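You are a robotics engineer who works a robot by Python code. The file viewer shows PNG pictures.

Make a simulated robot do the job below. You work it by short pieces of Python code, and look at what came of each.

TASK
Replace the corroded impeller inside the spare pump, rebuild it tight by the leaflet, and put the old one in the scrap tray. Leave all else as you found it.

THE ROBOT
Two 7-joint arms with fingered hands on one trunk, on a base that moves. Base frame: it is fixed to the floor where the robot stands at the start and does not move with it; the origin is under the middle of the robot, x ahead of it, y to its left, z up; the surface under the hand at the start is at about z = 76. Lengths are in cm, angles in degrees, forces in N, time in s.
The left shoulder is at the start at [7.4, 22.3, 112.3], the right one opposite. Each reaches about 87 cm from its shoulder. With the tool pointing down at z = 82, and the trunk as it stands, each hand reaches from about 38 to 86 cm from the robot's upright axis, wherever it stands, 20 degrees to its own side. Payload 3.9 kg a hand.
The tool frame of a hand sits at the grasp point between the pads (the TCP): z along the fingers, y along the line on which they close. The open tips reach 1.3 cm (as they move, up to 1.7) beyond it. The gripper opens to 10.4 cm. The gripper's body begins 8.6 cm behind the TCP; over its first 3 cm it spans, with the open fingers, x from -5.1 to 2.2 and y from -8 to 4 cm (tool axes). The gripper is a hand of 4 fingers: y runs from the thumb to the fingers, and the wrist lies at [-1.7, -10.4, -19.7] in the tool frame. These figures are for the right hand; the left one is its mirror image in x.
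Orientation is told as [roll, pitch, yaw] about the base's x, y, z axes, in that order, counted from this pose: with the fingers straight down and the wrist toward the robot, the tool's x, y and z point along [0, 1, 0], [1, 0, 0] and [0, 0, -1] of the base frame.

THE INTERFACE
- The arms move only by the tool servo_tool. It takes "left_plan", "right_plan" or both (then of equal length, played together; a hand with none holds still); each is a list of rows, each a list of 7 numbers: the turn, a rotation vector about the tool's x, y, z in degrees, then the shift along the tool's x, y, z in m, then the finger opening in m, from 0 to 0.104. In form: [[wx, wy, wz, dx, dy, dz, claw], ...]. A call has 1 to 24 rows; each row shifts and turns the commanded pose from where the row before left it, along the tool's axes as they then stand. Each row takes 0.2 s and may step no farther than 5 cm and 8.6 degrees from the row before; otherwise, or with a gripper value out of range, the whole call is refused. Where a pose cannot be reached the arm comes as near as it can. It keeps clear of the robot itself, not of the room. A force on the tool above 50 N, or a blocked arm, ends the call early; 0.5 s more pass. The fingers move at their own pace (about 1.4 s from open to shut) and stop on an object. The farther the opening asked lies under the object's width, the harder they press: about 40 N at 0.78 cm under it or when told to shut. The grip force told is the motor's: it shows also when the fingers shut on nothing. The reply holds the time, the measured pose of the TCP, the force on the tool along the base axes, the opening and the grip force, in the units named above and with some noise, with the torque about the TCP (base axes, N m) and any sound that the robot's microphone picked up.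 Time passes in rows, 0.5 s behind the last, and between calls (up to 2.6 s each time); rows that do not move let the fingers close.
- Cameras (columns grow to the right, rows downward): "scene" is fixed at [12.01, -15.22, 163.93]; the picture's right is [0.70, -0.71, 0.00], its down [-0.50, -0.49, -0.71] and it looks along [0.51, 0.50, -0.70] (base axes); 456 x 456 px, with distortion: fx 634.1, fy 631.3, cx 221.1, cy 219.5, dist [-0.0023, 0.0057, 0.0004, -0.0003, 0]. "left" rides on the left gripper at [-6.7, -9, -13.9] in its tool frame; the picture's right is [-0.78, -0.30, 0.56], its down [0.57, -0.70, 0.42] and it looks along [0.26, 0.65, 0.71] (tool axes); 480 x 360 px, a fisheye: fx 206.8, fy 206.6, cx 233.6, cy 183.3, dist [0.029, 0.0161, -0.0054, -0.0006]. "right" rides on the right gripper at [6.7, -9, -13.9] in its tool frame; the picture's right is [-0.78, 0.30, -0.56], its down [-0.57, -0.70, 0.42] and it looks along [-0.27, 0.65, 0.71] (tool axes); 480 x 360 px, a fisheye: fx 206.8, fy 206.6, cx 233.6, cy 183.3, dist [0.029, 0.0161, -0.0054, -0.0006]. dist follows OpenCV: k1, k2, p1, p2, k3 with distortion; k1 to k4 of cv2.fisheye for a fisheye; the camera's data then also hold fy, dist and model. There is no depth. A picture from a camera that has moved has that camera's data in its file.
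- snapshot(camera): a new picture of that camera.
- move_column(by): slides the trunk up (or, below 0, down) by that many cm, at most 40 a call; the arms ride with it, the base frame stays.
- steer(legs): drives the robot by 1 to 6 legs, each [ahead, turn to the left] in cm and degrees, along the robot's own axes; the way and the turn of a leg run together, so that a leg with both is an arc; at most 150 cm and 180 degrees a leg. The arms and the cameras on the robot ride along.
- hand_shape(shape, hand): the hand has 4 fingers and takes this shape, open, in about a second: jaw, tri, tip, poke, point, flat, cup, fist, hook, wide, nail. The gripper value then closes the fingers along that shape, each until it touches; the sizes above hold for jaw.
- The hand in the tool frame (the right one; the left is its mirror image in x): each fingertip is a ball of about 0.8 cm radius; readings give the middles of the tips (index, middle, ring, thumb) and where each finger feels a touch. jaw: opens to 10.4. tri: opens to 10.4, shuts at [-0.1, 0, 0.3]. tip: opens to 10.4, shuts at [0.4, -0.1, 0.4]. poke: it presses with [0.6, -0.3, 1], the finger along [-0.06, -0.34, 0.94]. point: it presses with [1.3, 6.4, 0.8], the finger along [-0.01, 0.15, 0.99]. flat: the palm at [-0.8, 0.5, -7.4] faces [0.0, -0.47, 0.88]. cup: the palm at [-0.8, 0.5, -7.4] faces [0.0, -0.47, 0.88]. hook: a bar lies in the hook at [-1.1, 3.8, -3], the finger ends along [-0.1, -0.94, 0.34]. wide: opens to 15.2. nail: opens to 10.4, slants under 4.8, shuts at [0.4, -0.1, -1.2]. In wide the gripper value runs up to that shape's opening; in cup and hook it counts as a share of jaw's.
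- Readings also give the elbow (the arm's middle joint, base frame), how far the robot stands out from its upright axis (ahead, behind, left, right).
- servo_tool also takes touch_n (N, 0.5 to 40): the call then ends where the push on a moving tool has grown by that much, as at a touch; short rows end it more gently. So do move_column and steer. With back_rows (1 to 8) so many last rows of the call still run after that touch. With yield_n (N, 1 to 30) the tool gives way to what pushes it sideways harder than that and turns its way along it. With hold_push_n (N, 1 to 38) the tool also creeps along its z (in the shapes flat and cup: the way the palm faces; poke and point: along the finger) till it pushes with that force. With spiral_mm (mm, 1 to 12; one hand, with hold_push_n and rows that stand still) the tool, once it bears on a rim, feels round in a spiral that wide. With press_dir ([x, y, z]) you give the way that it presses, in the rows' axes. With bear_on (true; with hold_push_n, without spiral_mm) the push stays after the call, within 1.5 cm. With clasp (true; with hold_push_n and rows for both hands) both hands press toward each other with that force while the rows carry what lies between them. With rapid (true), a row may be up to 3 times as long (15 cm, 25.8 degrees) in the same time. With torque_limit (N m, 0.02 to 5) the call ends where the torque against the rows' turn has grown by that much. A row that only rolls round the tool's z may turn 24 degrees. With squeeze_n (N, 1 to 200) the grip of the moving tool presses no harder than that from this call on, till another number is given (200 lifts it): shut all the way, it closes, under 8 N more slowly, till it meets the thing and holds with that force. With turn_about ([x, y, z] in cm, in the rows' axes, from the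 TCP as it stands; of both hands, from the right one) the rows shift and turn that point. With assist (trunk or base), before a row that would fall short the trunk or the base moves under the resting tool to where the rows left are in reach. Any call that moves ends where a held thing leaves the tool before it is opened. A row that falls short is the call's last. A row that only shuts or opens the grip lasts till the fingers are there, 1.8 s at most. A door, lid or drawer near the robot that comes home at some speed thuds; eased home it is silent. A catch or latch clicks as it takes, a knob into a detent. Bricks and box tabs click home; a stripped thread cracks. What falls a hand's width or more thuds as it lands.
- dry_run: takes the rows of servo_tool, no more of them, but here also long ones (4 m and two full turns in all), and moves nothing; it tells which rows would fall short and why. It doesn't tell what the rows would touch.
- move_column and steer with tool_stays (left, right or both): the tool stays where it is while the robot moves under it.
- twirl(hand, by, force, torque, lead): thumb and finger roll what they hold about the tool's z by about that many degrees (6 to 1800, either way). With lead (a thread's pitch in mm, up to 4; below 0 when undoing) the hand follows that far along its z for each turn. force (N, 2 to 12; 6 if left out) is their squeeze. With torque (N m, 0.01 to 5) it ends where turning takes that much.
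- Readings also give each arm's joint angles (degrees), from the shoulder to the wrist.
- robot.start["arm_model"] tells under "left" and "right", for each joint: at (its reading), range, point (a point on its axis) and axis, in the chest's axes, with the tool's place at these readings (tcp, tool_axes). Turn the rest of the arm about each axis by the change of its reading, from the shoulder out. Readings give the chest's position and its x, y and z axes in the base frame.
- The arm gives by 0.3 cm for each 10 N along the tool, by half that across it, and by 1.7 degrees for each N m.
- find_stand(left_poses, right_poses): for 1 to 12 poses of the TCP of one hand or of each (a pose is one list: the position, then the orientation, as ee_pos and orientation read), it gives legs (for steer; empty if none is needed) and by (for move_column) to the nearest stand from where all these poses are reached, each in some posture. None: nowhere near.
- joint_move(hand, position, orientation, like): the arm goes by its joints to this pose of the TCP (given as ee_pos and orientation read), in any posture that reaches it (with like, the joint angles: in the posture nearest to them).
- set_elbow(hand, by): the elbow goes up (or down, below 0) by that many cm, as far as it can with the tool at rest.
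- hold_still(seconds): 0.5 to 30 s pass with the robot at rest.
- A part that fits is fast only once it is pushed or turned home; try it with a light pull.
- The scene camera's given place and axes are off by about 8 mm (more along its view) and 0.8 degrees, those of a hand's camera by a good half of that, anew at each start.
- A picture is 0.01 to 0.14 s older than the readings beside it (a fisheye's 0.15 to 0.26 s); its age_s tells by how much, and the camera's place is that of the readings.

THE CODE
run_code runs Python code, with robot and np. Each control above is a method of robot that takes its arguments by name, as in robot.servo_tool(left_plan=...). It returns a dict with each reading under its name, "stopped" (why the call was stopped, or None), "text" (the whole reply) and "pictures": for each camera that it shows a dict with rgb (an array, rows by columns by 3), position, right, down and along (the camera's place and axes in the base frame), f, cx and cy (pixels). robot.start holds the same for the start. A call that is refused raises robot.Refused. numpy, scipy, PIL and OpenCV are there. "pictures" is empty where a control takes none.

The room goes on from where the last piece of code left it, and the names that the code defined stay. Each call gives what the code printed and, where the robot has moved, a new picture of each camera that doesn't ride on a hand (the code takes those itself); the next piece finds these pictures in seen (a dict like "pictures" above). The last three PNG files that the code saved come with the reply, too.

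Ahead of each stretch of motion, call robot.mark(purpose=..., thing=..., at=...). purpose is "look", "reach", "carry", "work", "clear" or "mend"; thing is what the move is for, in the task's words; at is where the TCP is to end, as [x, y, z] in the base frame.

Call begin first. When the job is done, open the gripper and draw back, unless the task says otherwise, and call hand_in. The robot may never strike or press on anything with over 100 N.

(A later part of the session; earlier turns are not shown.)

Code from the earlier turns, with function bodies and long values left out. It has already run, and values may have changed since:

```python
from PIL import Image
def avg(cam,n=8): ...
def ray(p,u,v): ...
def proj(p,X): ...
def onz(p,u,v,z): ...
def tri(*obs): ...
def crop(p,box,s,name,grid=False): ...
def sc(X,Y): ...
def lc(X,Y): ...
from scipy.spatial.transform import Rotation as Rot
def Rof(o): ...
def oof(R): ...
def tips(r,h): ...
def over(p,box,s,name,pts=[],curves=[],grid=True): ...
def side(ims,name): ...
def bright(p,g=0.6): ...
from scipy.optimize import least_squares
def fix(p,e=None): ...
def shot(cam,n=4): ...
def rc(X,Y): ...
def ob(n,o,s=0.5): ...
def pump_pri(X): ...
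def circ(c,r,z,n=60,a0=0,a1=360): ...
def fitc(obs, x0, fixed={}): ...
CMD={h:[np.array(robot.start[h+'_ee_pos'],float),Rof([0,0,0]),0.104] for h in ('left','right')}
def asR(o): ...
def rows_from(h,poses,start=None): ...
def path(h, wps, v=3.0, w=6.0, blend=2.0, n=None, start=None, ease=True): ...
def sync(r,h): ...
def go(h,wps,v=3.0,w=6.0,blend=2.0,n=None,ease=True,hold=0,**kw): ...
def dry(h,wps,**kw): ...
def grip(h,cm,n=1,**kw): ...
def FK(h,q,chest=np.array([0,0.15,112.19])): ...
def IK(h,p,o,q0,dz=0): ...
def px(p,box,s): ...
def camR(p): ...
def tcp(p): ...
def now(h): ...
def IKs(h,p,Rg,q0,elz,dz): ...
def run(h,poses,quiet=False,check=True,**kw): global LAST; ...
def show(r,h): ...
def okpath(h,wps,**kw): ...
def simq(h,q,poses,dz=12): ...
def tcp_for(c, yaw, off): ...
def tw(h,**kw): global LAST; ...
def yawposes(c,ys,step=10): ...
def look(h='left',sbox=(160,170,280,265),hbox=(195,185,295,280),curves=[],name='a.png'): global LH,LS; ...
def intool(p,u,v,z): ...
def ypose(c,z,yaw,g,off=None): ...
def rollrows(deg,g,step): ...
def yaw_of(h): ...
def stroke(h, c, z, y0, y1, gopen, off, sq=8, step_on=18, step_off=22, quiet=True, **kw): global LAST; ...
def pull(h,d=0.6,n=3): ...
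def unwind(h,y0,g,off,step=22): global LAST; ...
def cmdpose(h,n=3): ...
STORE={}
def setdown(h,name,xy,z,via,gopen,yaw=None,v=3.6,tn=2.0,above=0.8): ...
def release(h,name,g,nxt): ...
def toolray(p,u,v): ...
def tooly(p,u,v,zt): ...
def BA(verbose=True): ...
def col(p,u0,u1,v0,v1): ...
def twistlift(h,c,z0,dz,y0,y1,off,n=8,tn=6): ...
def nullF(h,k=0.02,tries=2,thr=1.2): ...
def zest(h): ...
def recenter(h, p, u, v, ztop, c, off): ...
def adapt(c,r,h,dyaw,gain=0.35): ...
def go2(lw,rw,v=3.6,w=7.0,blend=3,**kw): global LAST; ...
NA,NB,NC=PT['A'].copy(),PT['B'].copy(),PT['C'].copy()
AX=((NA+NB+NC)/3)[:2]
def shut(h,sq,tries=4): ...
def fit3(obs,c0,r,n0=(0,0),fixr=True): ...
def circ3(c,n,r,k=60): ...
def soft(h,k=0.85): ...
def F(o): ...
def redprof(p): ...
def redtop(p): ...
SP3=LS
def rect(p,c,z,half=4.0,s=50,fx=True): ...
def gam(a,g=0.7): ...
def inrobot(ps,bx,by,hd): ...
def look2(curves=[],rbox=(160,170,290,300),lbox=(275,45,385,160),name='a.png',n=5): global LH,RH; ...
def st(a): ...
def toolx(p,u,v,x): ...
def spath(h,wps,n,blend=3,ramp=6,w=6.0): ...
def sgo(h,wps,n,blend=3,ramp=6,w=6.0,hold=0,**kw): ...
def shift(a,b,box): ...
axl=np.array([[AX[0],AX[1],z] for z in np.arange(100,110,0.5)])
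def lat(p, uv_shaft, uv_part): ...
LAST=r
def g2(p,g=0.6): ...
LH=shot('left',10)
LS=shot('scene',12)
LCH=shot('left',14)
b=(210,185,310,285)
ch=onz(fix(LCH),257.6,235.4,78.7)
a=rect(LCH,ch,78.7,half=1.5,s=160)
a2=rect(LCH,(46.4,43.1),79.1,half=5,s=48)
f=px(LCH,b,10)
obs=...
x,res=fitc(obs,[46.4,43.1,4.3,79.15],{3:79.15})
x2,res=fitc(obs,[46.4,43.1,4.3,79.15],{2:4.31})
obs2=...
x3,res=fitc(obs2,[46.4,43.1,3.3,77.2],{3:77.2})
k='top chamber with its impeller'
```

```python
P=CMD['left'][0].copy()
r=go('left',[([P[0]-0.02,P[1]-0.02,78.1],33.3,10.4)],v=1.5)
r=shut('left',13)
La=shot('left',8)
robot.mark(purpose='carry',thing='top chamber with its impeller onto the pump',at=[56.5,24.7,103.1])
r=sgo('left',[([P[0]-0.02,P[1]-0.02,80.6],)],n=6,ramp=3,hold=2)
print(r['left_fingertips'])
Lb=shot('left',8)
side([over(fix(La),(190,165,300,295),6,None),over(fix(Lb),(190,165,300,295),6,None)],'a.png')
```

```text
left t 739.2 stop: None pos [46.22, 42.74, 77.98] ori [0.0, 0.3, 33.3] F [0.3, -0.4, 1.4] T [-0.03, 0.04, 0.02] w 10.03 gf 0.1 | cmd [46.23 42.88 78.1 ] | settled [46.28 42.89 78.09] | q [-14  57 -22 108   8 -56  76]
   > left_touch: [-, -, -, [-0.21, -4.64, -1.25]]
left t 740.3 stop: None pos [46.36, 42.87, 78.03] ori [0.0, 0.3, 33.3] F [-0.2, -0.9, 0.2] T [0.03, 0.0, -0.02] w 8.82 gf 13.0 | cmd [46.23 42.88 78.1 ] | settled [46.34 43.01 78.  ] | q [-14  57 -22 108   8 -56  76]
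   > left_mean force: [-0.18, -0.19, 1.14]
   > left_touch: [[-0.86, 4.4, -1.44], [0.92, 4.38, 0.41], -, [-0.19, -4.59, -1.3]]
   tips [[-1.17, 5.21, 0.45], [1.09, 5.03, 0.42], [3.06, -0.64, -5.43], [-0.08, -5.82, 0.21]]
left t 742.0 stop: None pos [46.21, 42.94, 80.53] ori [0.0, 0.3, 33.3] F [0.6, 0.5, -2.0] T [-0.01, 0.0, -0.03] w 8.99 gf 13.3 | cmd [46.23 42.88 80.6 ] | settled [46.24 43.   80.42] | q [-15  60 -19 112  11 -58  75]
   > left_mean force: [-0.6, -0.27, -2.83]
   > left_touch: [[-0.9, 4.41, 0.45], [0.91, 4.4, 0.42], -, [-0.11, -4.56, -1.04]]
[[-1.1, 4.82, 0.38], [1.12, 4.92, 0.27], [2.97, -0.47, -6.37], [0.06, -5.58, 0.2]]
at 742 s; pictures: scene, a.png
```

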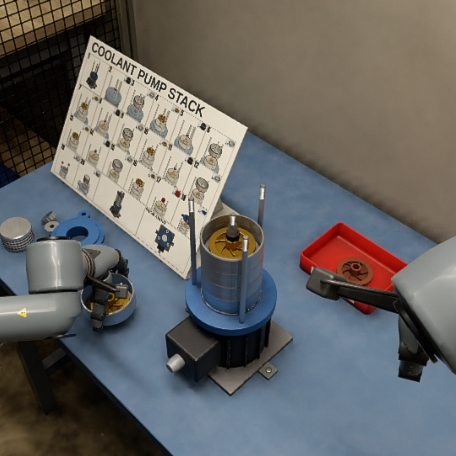

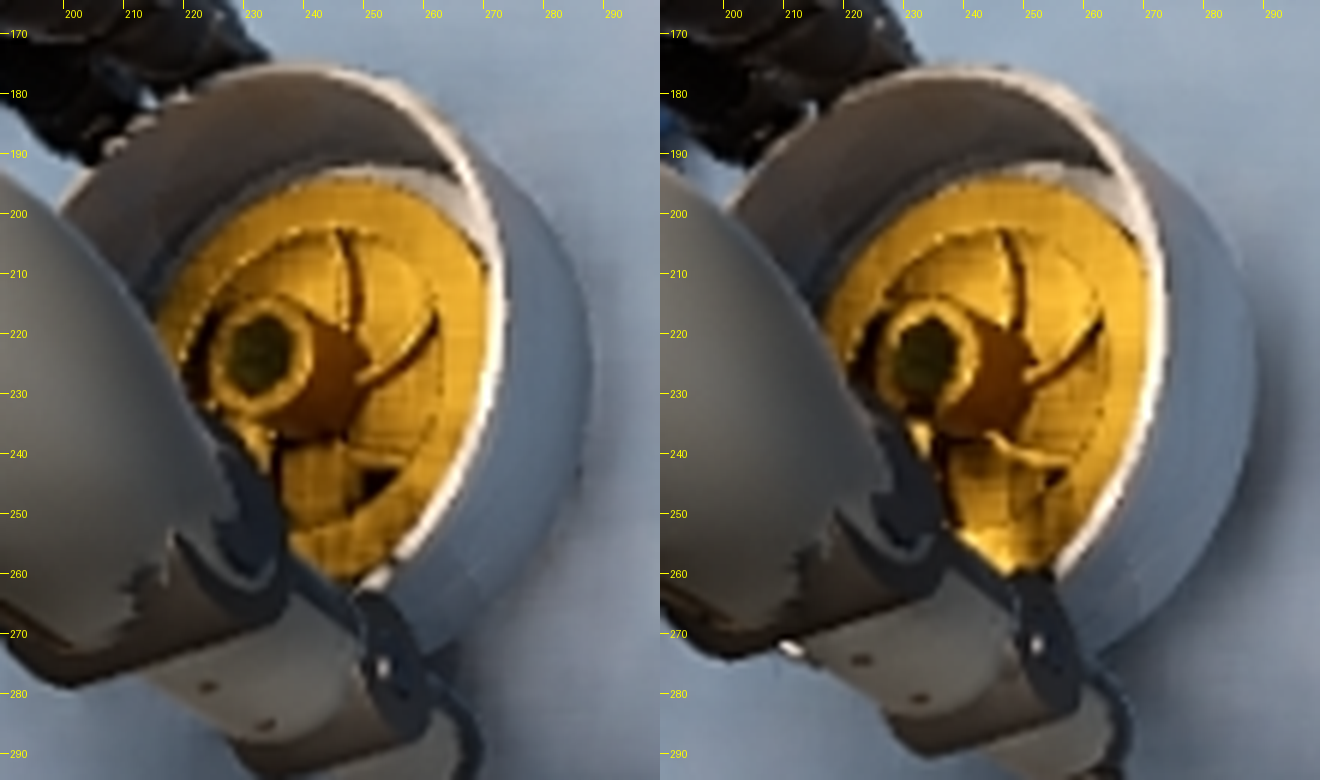

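```python
oH=tooly(Lb,233.7,223.8,-0.2); print(oH)
t=tcp_for(AX,33.3,oH); print(t)
r=sgo('left',[([46.5,42.3,92],),([48,39,107],),([52,32.5,111.3],),([t[0],t[1],111.0],),([t[0],t[1],108.7],)],n=24,blend=2.5,ramp=6)
print(r['left_fingertips'])
LH=shot('left',10); LS=shot('scene',10)
side([over(fix(LH),(190,160,330,300),720/140,None,curves=[axl,circ(AX,4.4,101.2)]),over(fix(g2(LS,0.8)),(180,160,290,270),720/110,None,curves=[axl])],'a.png')
```

```text
[-0.12  0.04 -0.2 ]
[56.43 24.75]
left t 747.4 stop: None pos [56.62, 24.8, 108.56] ori [-0.4, 0.3, 33.4] F [-0.2, -0.3, -2.4] T [0.02, 0.03, -0.03] w 8.7 gf 13.4 | cmd [ 56.43  24.75 108.7 ] | settled [ 56.62  24.89 108.5 ] | q [  42   64  -36  125   43 -103   86]
   > left_touch: [[-0.9, 4.31, 0.49], [0.84, 4.24, 0.53], -, [-0.1, -4.82, -0.44]]
[[-1.06, 4.84, 0.38], [1.08, 4.79, 0.38], [3.0, -0.31, -6.53], [-0.02, -5.52, 0.33]]
at 747 s; pictures: scene, a.png
```

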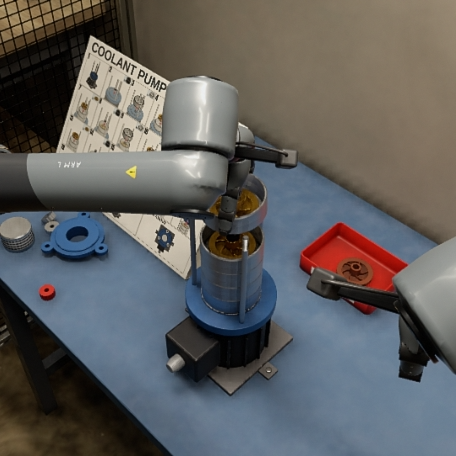

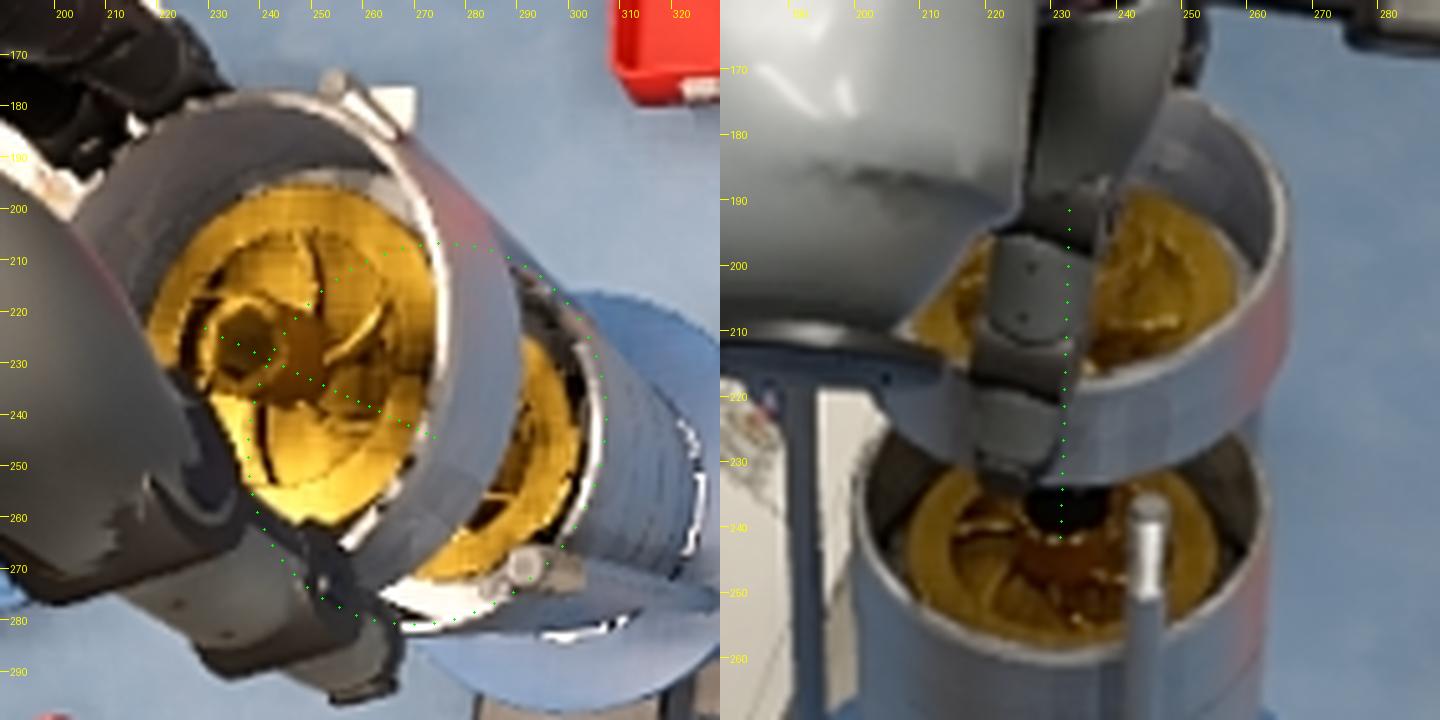

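```python
LH=shot('left',16); LS=shot('scene',16); RHs=shot('right',16)
bl=(195,165,315,290); bs=(190,165,280,265)
over(fix(LH),bl,8,'a.png'); over(fix(g2(LS,0.8)),bs,10,'b.png')
c=proj(fix(RHs),np.array([[AX[0],AX[1],105]]))[0]; print(c); br=(int(c[0])-40,int(c[1])-40,int(c[0])+40,int(c[1])+40)
over(fix(RHs),br,11,'c.png',curves=[axl])
```

```text
[96.3  70.29]
at 747 s; pictures: a.png, b.png, c.png
```

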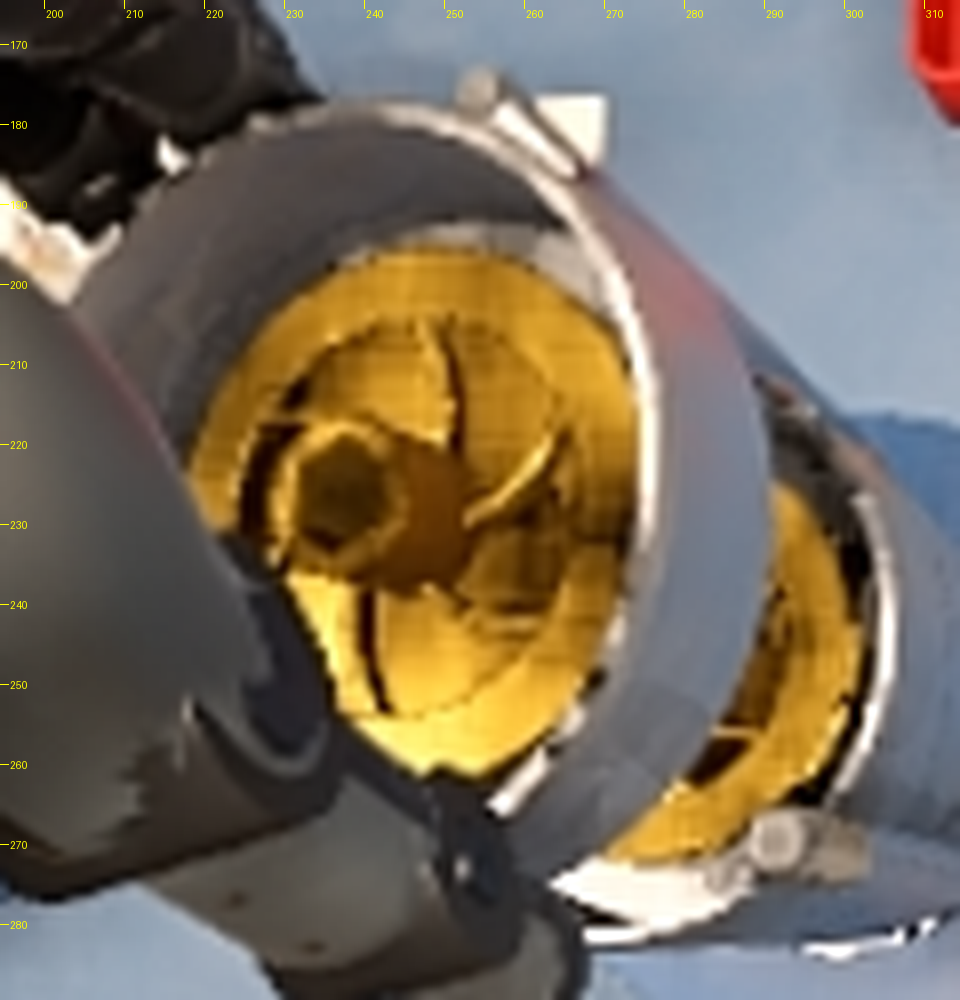

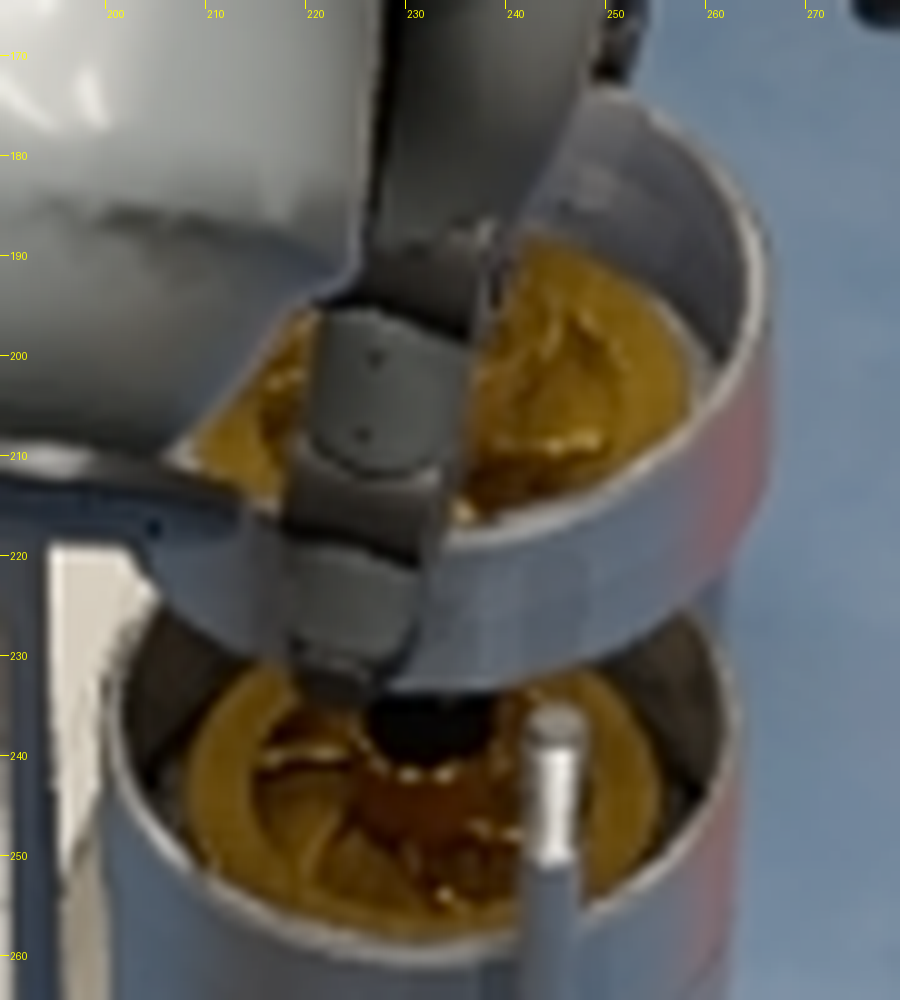

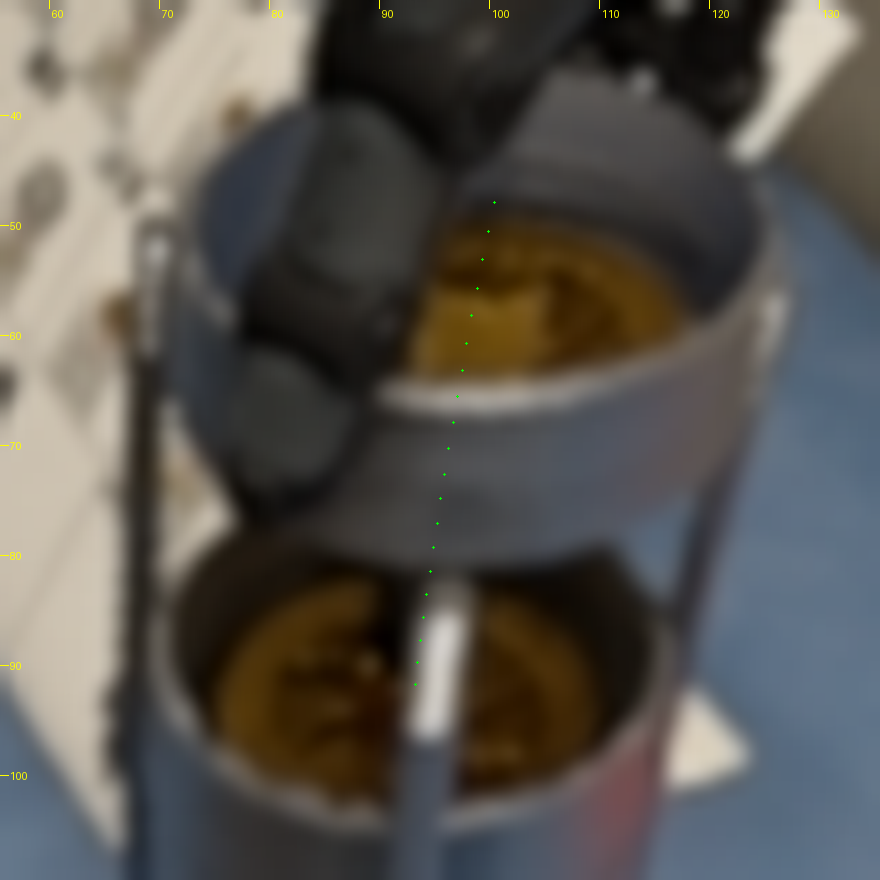

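```python
fl=px(LH,bl,8); fs=px(LS,bs,10); fr=px(RHs,br,11)
lo={'l':[fl(*q) for q in [(865,500),(887,610),(878,700),(848,780),(640,935),(600,937),(690,915)]],
    's':[fs(*q) for q in [(112,715),(135,800),(200,875),(300,935),(430,957),(600,915),(690,840),(730,740),(718,660)]],
    'r':[fr(*q) for q in [(165,650),(190,722),(250,778),(350,815),(480,815),(570,780),(640,715),(665,640)]]}
up={'l':[fl(*q) for q in [(90,278),(150,205),(258,125),(380,110),(470,132),(560,195),(620,300),(648,420),(645,540),(617,632),(572,718),(520,785)]],
    's':[fs(*q) for q in [(610,92),(690,155),(745,225),(757,300),(725,390),(650,465),(560,515),(460,540),(185,455)]],
    'r':[fr(*q) for q in [(570,72),(660,92),(745,165),(772,240),(740,310),(680,355),(580,390),(480,398),(400,393),(215,295),(190,225),(230,150),(300,105)]]}
# per-camera shift so that the stage-4 rim lies on AX
sh={}
for k in lo:
    x,res=fitc(lo[k],[*AX,4.32,101.2],{3:101.2,2:4.32}); sh[k]=np.array([AX[0]-x[0],AX[1]-x[1],0]); print(k,x,res)
def fit3s(obs,c0,r):
    Fq=[(ray(fix(p),u,v)[0]+s,ray(fix(p),u,v)[1]) for (p,u,v),s in obs]
    def un(x): n=np.array([x[3],x[4],1.]); return x[:3],n/np.linalg.norm(n)
    def res(x):
        c,n=un(x); return [np.linalg.norm(o+d*((c-o)@n)/(d@n)-c)-r for o,d in Fq]
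    s=least_squares(res,[*c0,0,0]); return (*un(s.x),np.round(s.fun,2))
for ks in ('l','ls','lsr'):
    c,n,res=fit3s([(o,sh[k]) for k in ks for o in up[k]],[*AX,109.3],4.32); print(ks,c,np.degrees(n[:2]),res)
o,d=ray(*(lambda q:(fix(q[0]),q[1],q[2]))(fl(340,495))); o=o+sh['l']
hubtop=o+d*((c-0.87*n-o)@n)/(d@n); print('hub top',hubtop,'bore bottom',hubtop-2*n,'chamber bottom',c-3.25*n)
```

```text
l [ 56.36  24.78   4.32 101.2 ] [ 0.02 -0.02 -0.01  0.02  0.04  0.   -0.04]
s [ 56.47  24.62   4.32 101.2 ] [-0.04 -0.08 -0.09  0.04  0.08  0.01 -0.06 -0.08 -0.04]
r [ 56.41  24.68   4.32 101.2 ] [-0.11 -0.05  0.02  0.07  0.06 -0.06 -0.12  0.  ]
l [ 56.83  25.07 108.58] [-8.48  1.95] [ 0.01 -0.03  0.05 -0.03 -0.01  0.03 -0.01 -0.01  0.02 -0.01 -0.01  0.01]
ls [ 56.7   24.96 108.93] [-4.3   0.79] [-0.09 -0.03  0.12  0.02  0.01  0.01 -0.03 -0.02  0.03  0.02  0.03  0.04
  0.06 -0.11 -0.04 -0.05 -0.07 -0.07  0.02  0.08 -0.17]
lsr [ 56.62  24.85 109.13] [-5.34  0.74] [-0.22 -0.15  0.02 -0.03 -0.01  0.01 -0.03 -0.02  0.01 -0.02 -0.03 -0.02
 -0.1  -0.23 -0.11 -0.08 -0.06 -0.04  0.04  0.09 -0.16  0.09  0.28 -0.
 -0.02 -0.01  0.02  0.04 -0.02 -0.03 -0.18 -0.08 -0.05 -0.07]
hub top [ 56.77  24.62 108.27] bore bottom [ 56.96  24.6  106.28] chamber bottom [ 56.92  24.81 105.9 ]
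at 747 s; pictures: none, as the robot has not moved
```

```python
c,n,res=fit3s([(o_,sh[k]) for k in 'ls' for o_ in up[k]],[*AX,109.3],4.32)
ht=o+d*((c-0.87*n-o)@n)/(d@n); print('ls: hub top',ht,'bore bottom',ht-2*n,'chamber bottom',c-3.25*n)
n=np.array([-np.radians(4.6),np.radians(0.7),1]); n/=np.linalg.norm(n)
bb=0.5*((ht-2*n)+np.array([56.95,24.6,106.28])); print(bb)
Rc=Rot.from_rotvec(np.cross(n,[0,0,1])).as_matrix()
tcp_true=0.5*(np.array(LAST['left_ee_pos'])+now('left')[0])+sh['l']
newp=np.array([AX[0],AX[1],bb[2]-0.05])+Rc@(tcp_true-bb)
dP=newp-tcp_true; print(dP)
P=CMD['left'][0]+dP; RL=Rc@CMD['left'][1]
r=go('left',[(P,RL)],n=3)
LH=shot('left',12); LS=shot('scene',12)
side([over(fix(LH),(195,165,315,290),6,None,curves=[axl]),over(fix(g2(LS,0.8)),(190,165,280,265),7.5,None,curves=[axl,circ(AX,4.32,109.0),circ(AX,4.4,106.0)])],'a.png')
```

```text
ls: hub top [ 56.82  24.76 108.07] bore bottom [ 56.97  24.74 106.08] chamber bottom [ 56.95  24.91 105.69]
[ 56.97  24.67 106.18]
[-0.25 -0.02 -0.04]
left t 749.2 stop: None pos [56.12, 24.76, 108.4] ori [3.0, 3.5, 33.5] F [-0.7, -0.3, -2.7] T [-0.05, 0.03, 0.0] w 8.64 gf 13.1 | cmd [ 56.18  24.73 108.66] | settled [ 56.31  24.88 108.55] | q [  47   66  -40  123   49 -105   86]
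   > left_touch: [[-0.87, 4.34, 0.51], [0.84, 4.26, 0.38], -, [-0.05, -4.78, -0.5]]
at 749 s; pictures: scene, a.png
```

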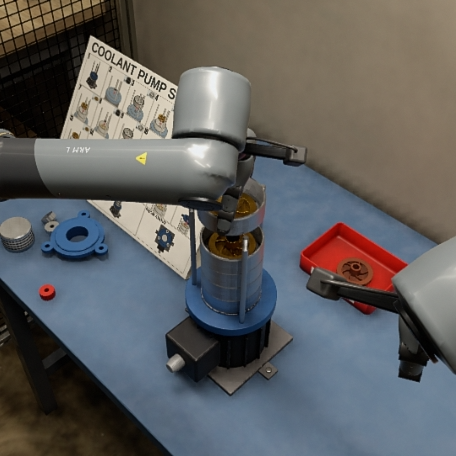

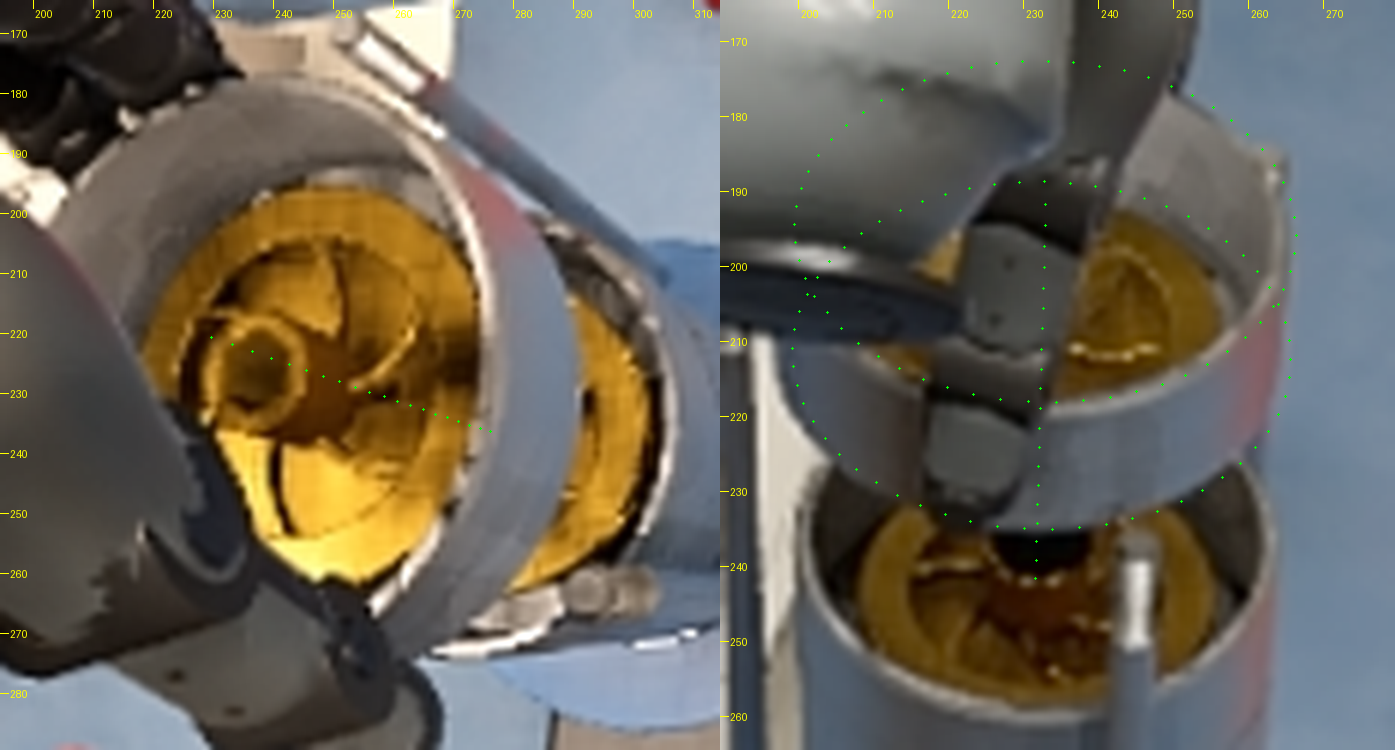

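```python
bl=(220,190,320,285)
over(fix(LH),bl,10,'a.png',curves=[circ(AX,4.32,101.2),axl,circ(NB,0.35,106.98,12),circ(NC,0.35,106.98,12)])
print(LH['position'],[shot('left',1)['position'] for i in range(3)])
```

```text
[ 53.6   14.18 122.61] [array([ 53.6 ,  14.18, 122.61]), array([ 53.6 ,  14.18, 122.61]), array([ 53.6 ,  14.18, 122.61])]
at 749 s; pictures: a.png
```

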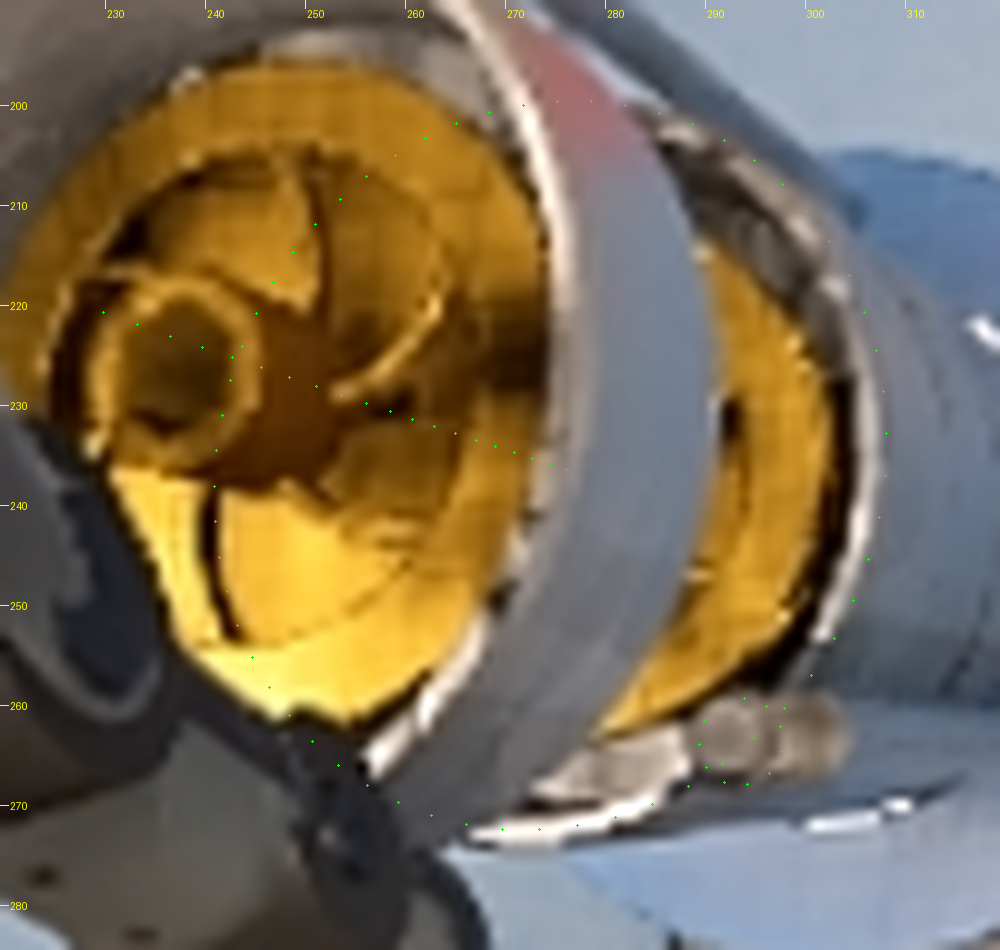

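```python
P=CMD['left'][0]+[0.12,-0.04,0]
r=go('left',[(P+[0,0,-0.3],),(P+[0,0,-3.1],)],v=0.3,blend=0.1,ease=False,touch_n=3.0)
LH2=shot('left',12); LS=shot('scene',12)
side([over(fix(LH2),(195,165,315,290),6,None,curves=[axl]),over(fix(g2(LS,0.8)),(190,175,280,275),7.5,None,curves=[axl,circ(AX,4.32,105.9)])],'a.png')
```

```text
left t 751.9 stop: None pos [56.32, 24.7, 105.55] ori [3.1, 3.4, 33.5] F [0.4, -0.5, -3.2] T [0.07, -0.01, -0.05] w 8.65 gf 13.2 | cmd [ 56.3   24.69 105.56] | settled [ 56.27  24.78 105.45] | q [  44   65  -42  123   45 -102   87]
   > left_touch: [[-0.92, 4.31, 0.54], [0.96, 4.28, 0.48], -, [-0.11, -4.77, -0.53]]
at 752 s; pictures: scene, a.png
```

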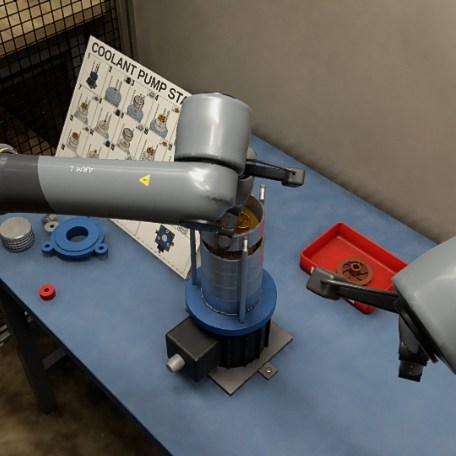

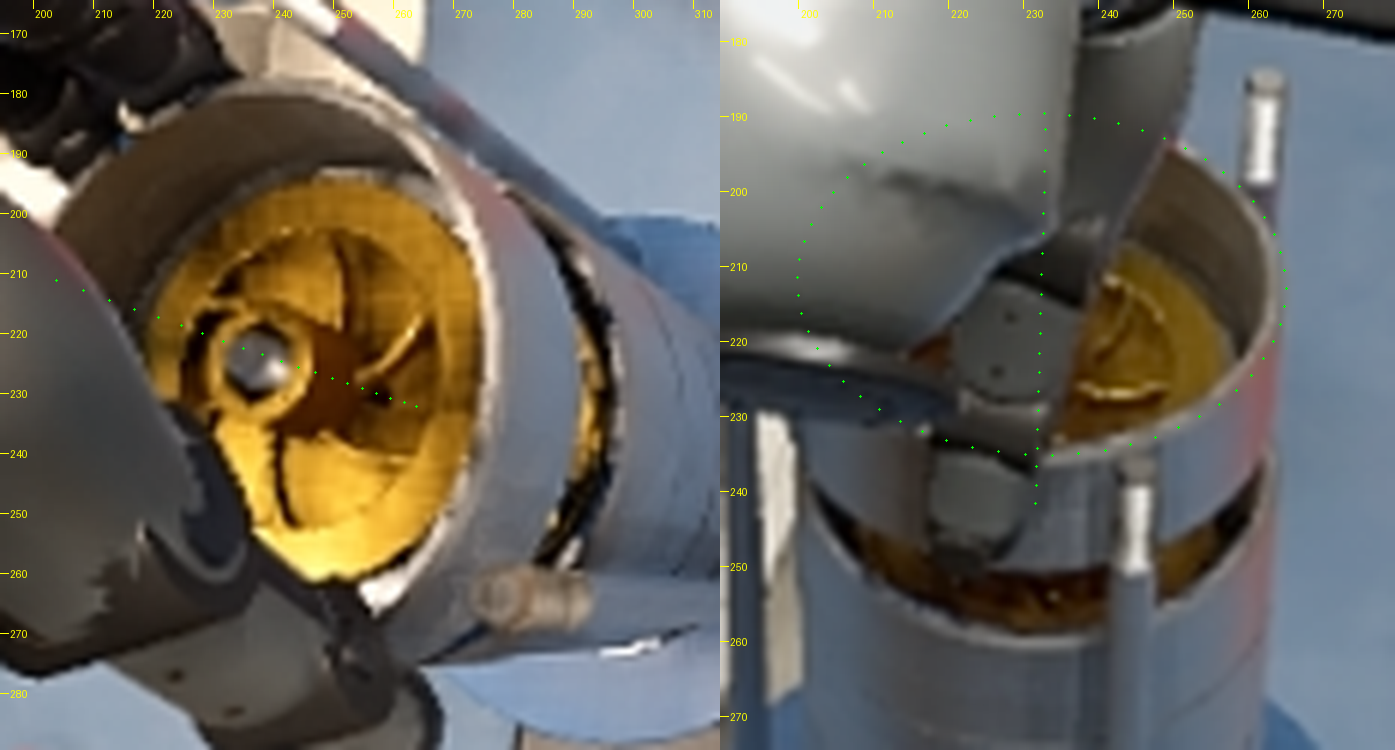

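```python
bl=(195,165,315,290); bs=(190,180,280,280)
over(fix(LH2),bl,8,'a.png'); over(fix(g2(LS,0.8)),bs,10,'b.png')
RHs=shot('right',16); over(fix(g2(RHs,0.8)),br,11,'c.png')
```

```text
at 752 s; pictures: a.png, b.png, c.png
```

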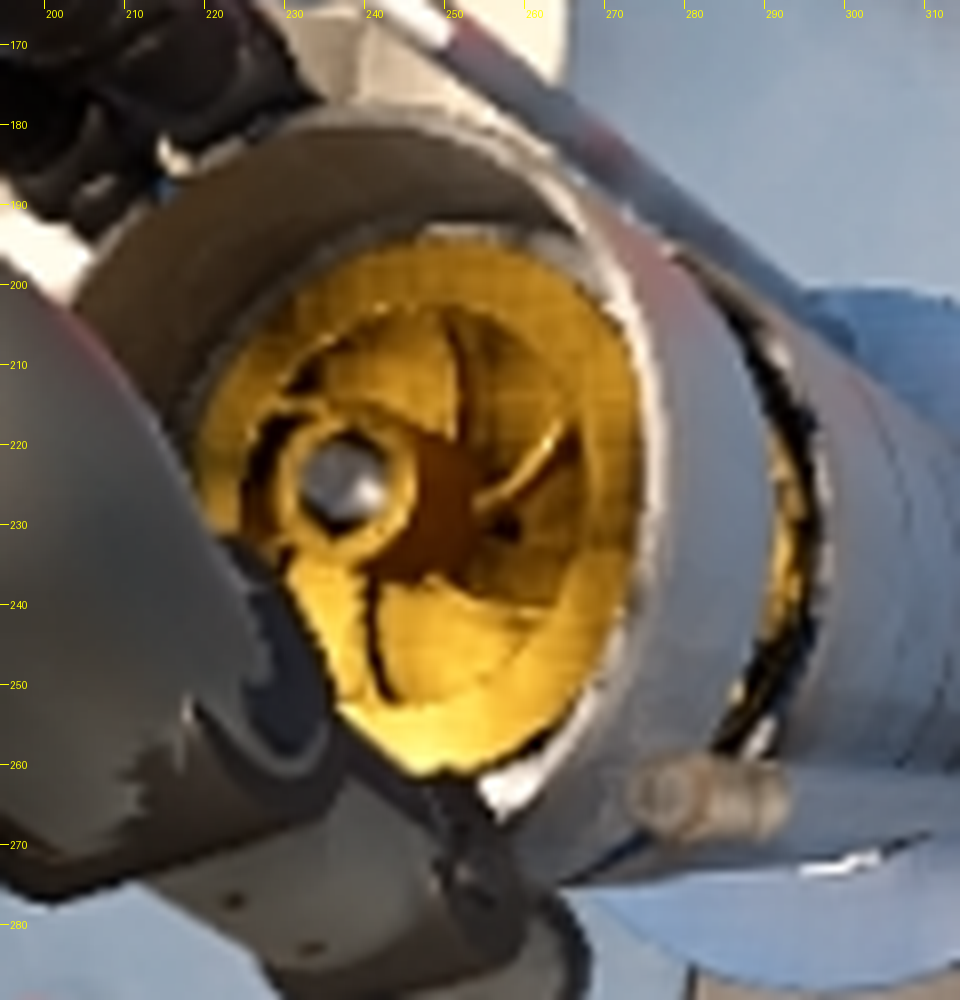

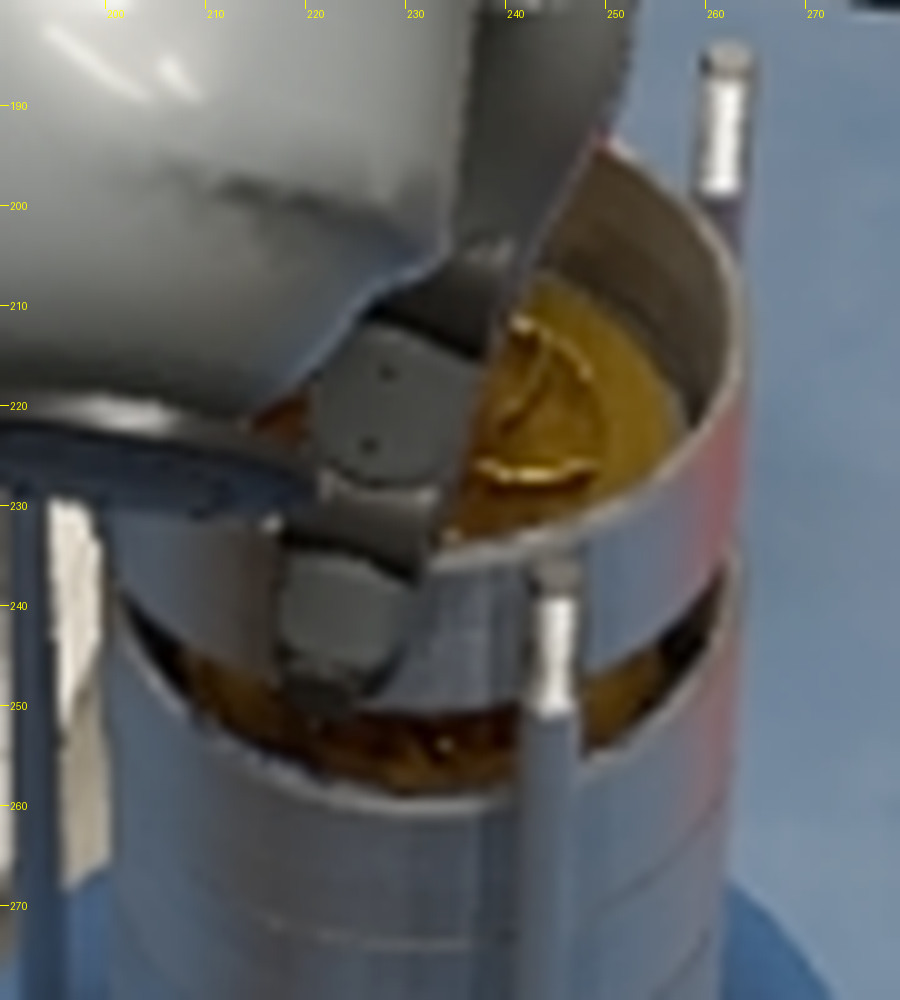

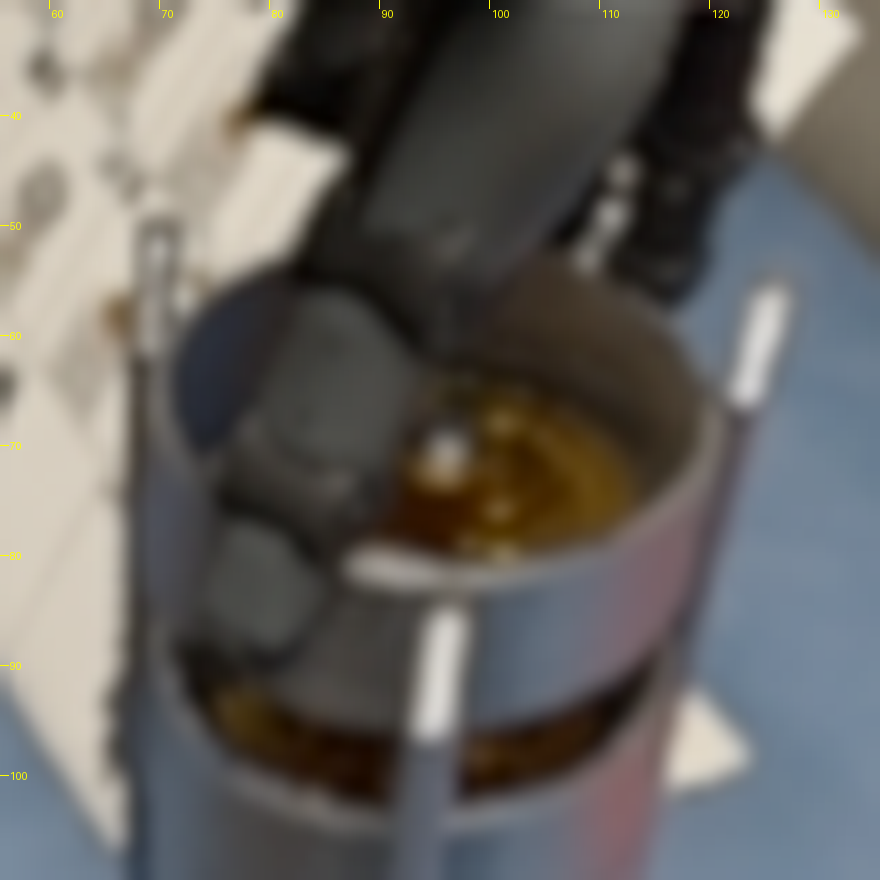

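```python
P=CMD['left'][0]+[0.16,-0.11,0]
r=go('left',[(P+[0,0,-0.5],),(P+[0,0,-2.6],)],v=0.22,blend=0.1,ease=False,touch_n=6.0)
r=grip('left',0,n=3)
LH2=shot('left',12); LS=shot('scene',12)
side([over(fix(LH2),(195,165,315,290),6,None),over(fix(g2(LS,0.8)),(190,185,280,285),7.5,None,curves=[circ(AX,4.32,104.2)])],'a.png')
```

```text
left t 754.0 stop: stopped in row 8 (left hand): the force on the tool changed by as much as was asked; the commanded pose now lies on the row's line, as far along as the tool got pos [56.44, 24.69, 104.5] ori [2.8, 3.2, 33.5] F [0.1, 0.4, -1.0] T [0.02, -0.01, 0.01] w 8.59 gf 12.6 | cmd [ 56.44  24.69 104.5 ] | settled [ 56.62  24.75 104.58] | q [  44   65  -43  122   44 -101   87]
   > left_touch: [[-0.92, 4.29, 0.47], [0.9, 4.23, 0.3], -, [-0.02, -4.87, -0.42]]
   > stopped in row 8 (left hand): the force on the tool changed by as much as was asked; the commanded pose now lies on the row's line, as far along as the tool got
left t 755.1 stop: None pos [56.42, 24.68, 104.7] ori [2.8, 3.5, 33.5] F [1.4, 0.3, -0.4] T [0.01, -0.06, 0.03] w 8.61 gf 13.0 | cmd [ 56.44  24.69 104.5 ] | settled [ 56.46  24.72 104.64] | q [  44   64  -42  122   44 -101   87]
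   > left_mean force: [0.72, 0.31, 0.39]
   > left_touch: [[-0.88, 4.27, 0.53], [0.91, 4.39, 0.35], -, [-0.07, -4.86, -0.54]]
at 755 s; pictures: scene, a.png
```

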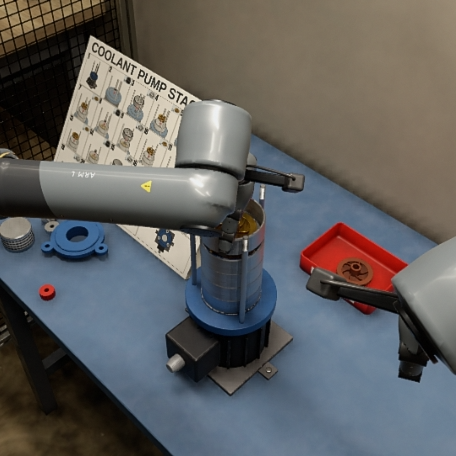

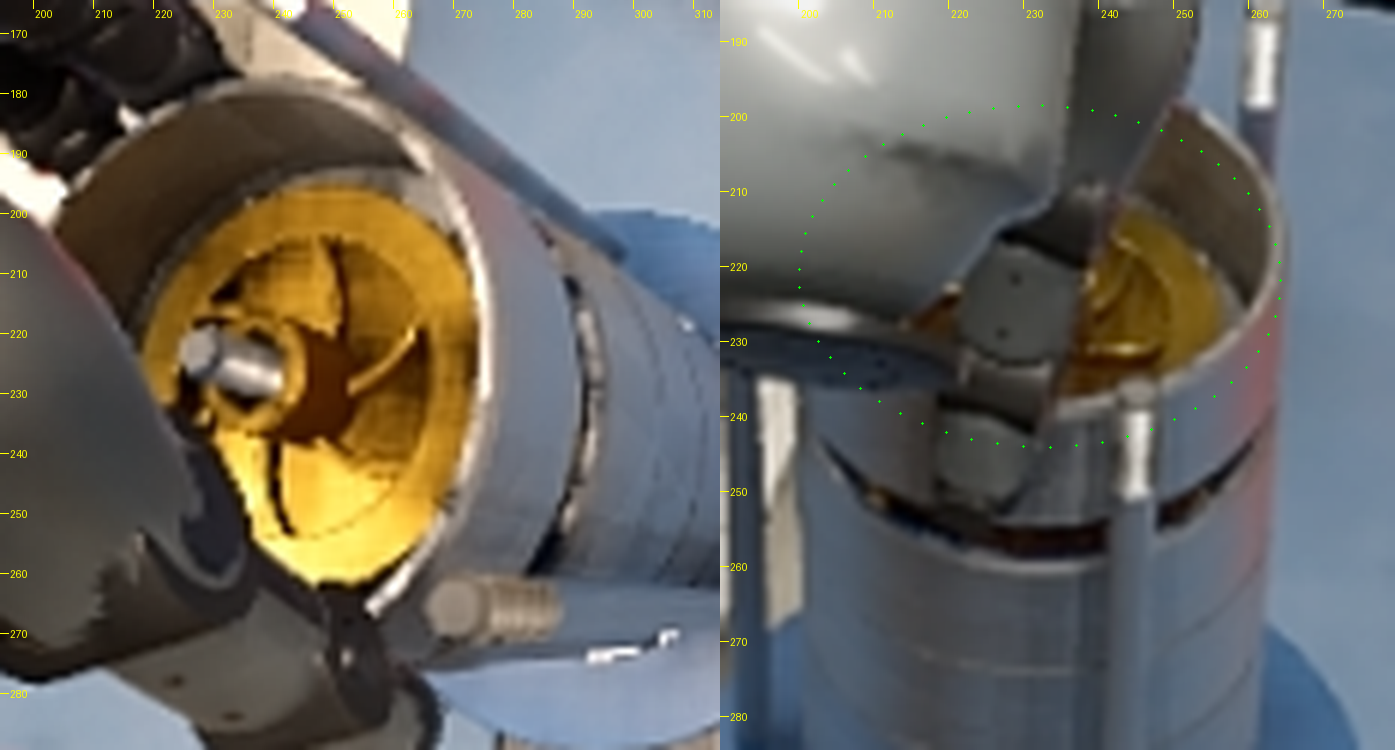

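```python
LH2=shot('left',20); LS=shot('scene',20); RHs=shot('right',20)
bl=(195,165,315,290); bs=(190,185,280,285)
over(fix(LH2),bl,8,'a.png'); over(fix(g2(LS,0.8)),bs,10,'b.png'); over(fix(g2(RHs,0.8)),br,11,'c.png')
```

```text
at 755 s; pictures: a.png, b.png, c.png
```

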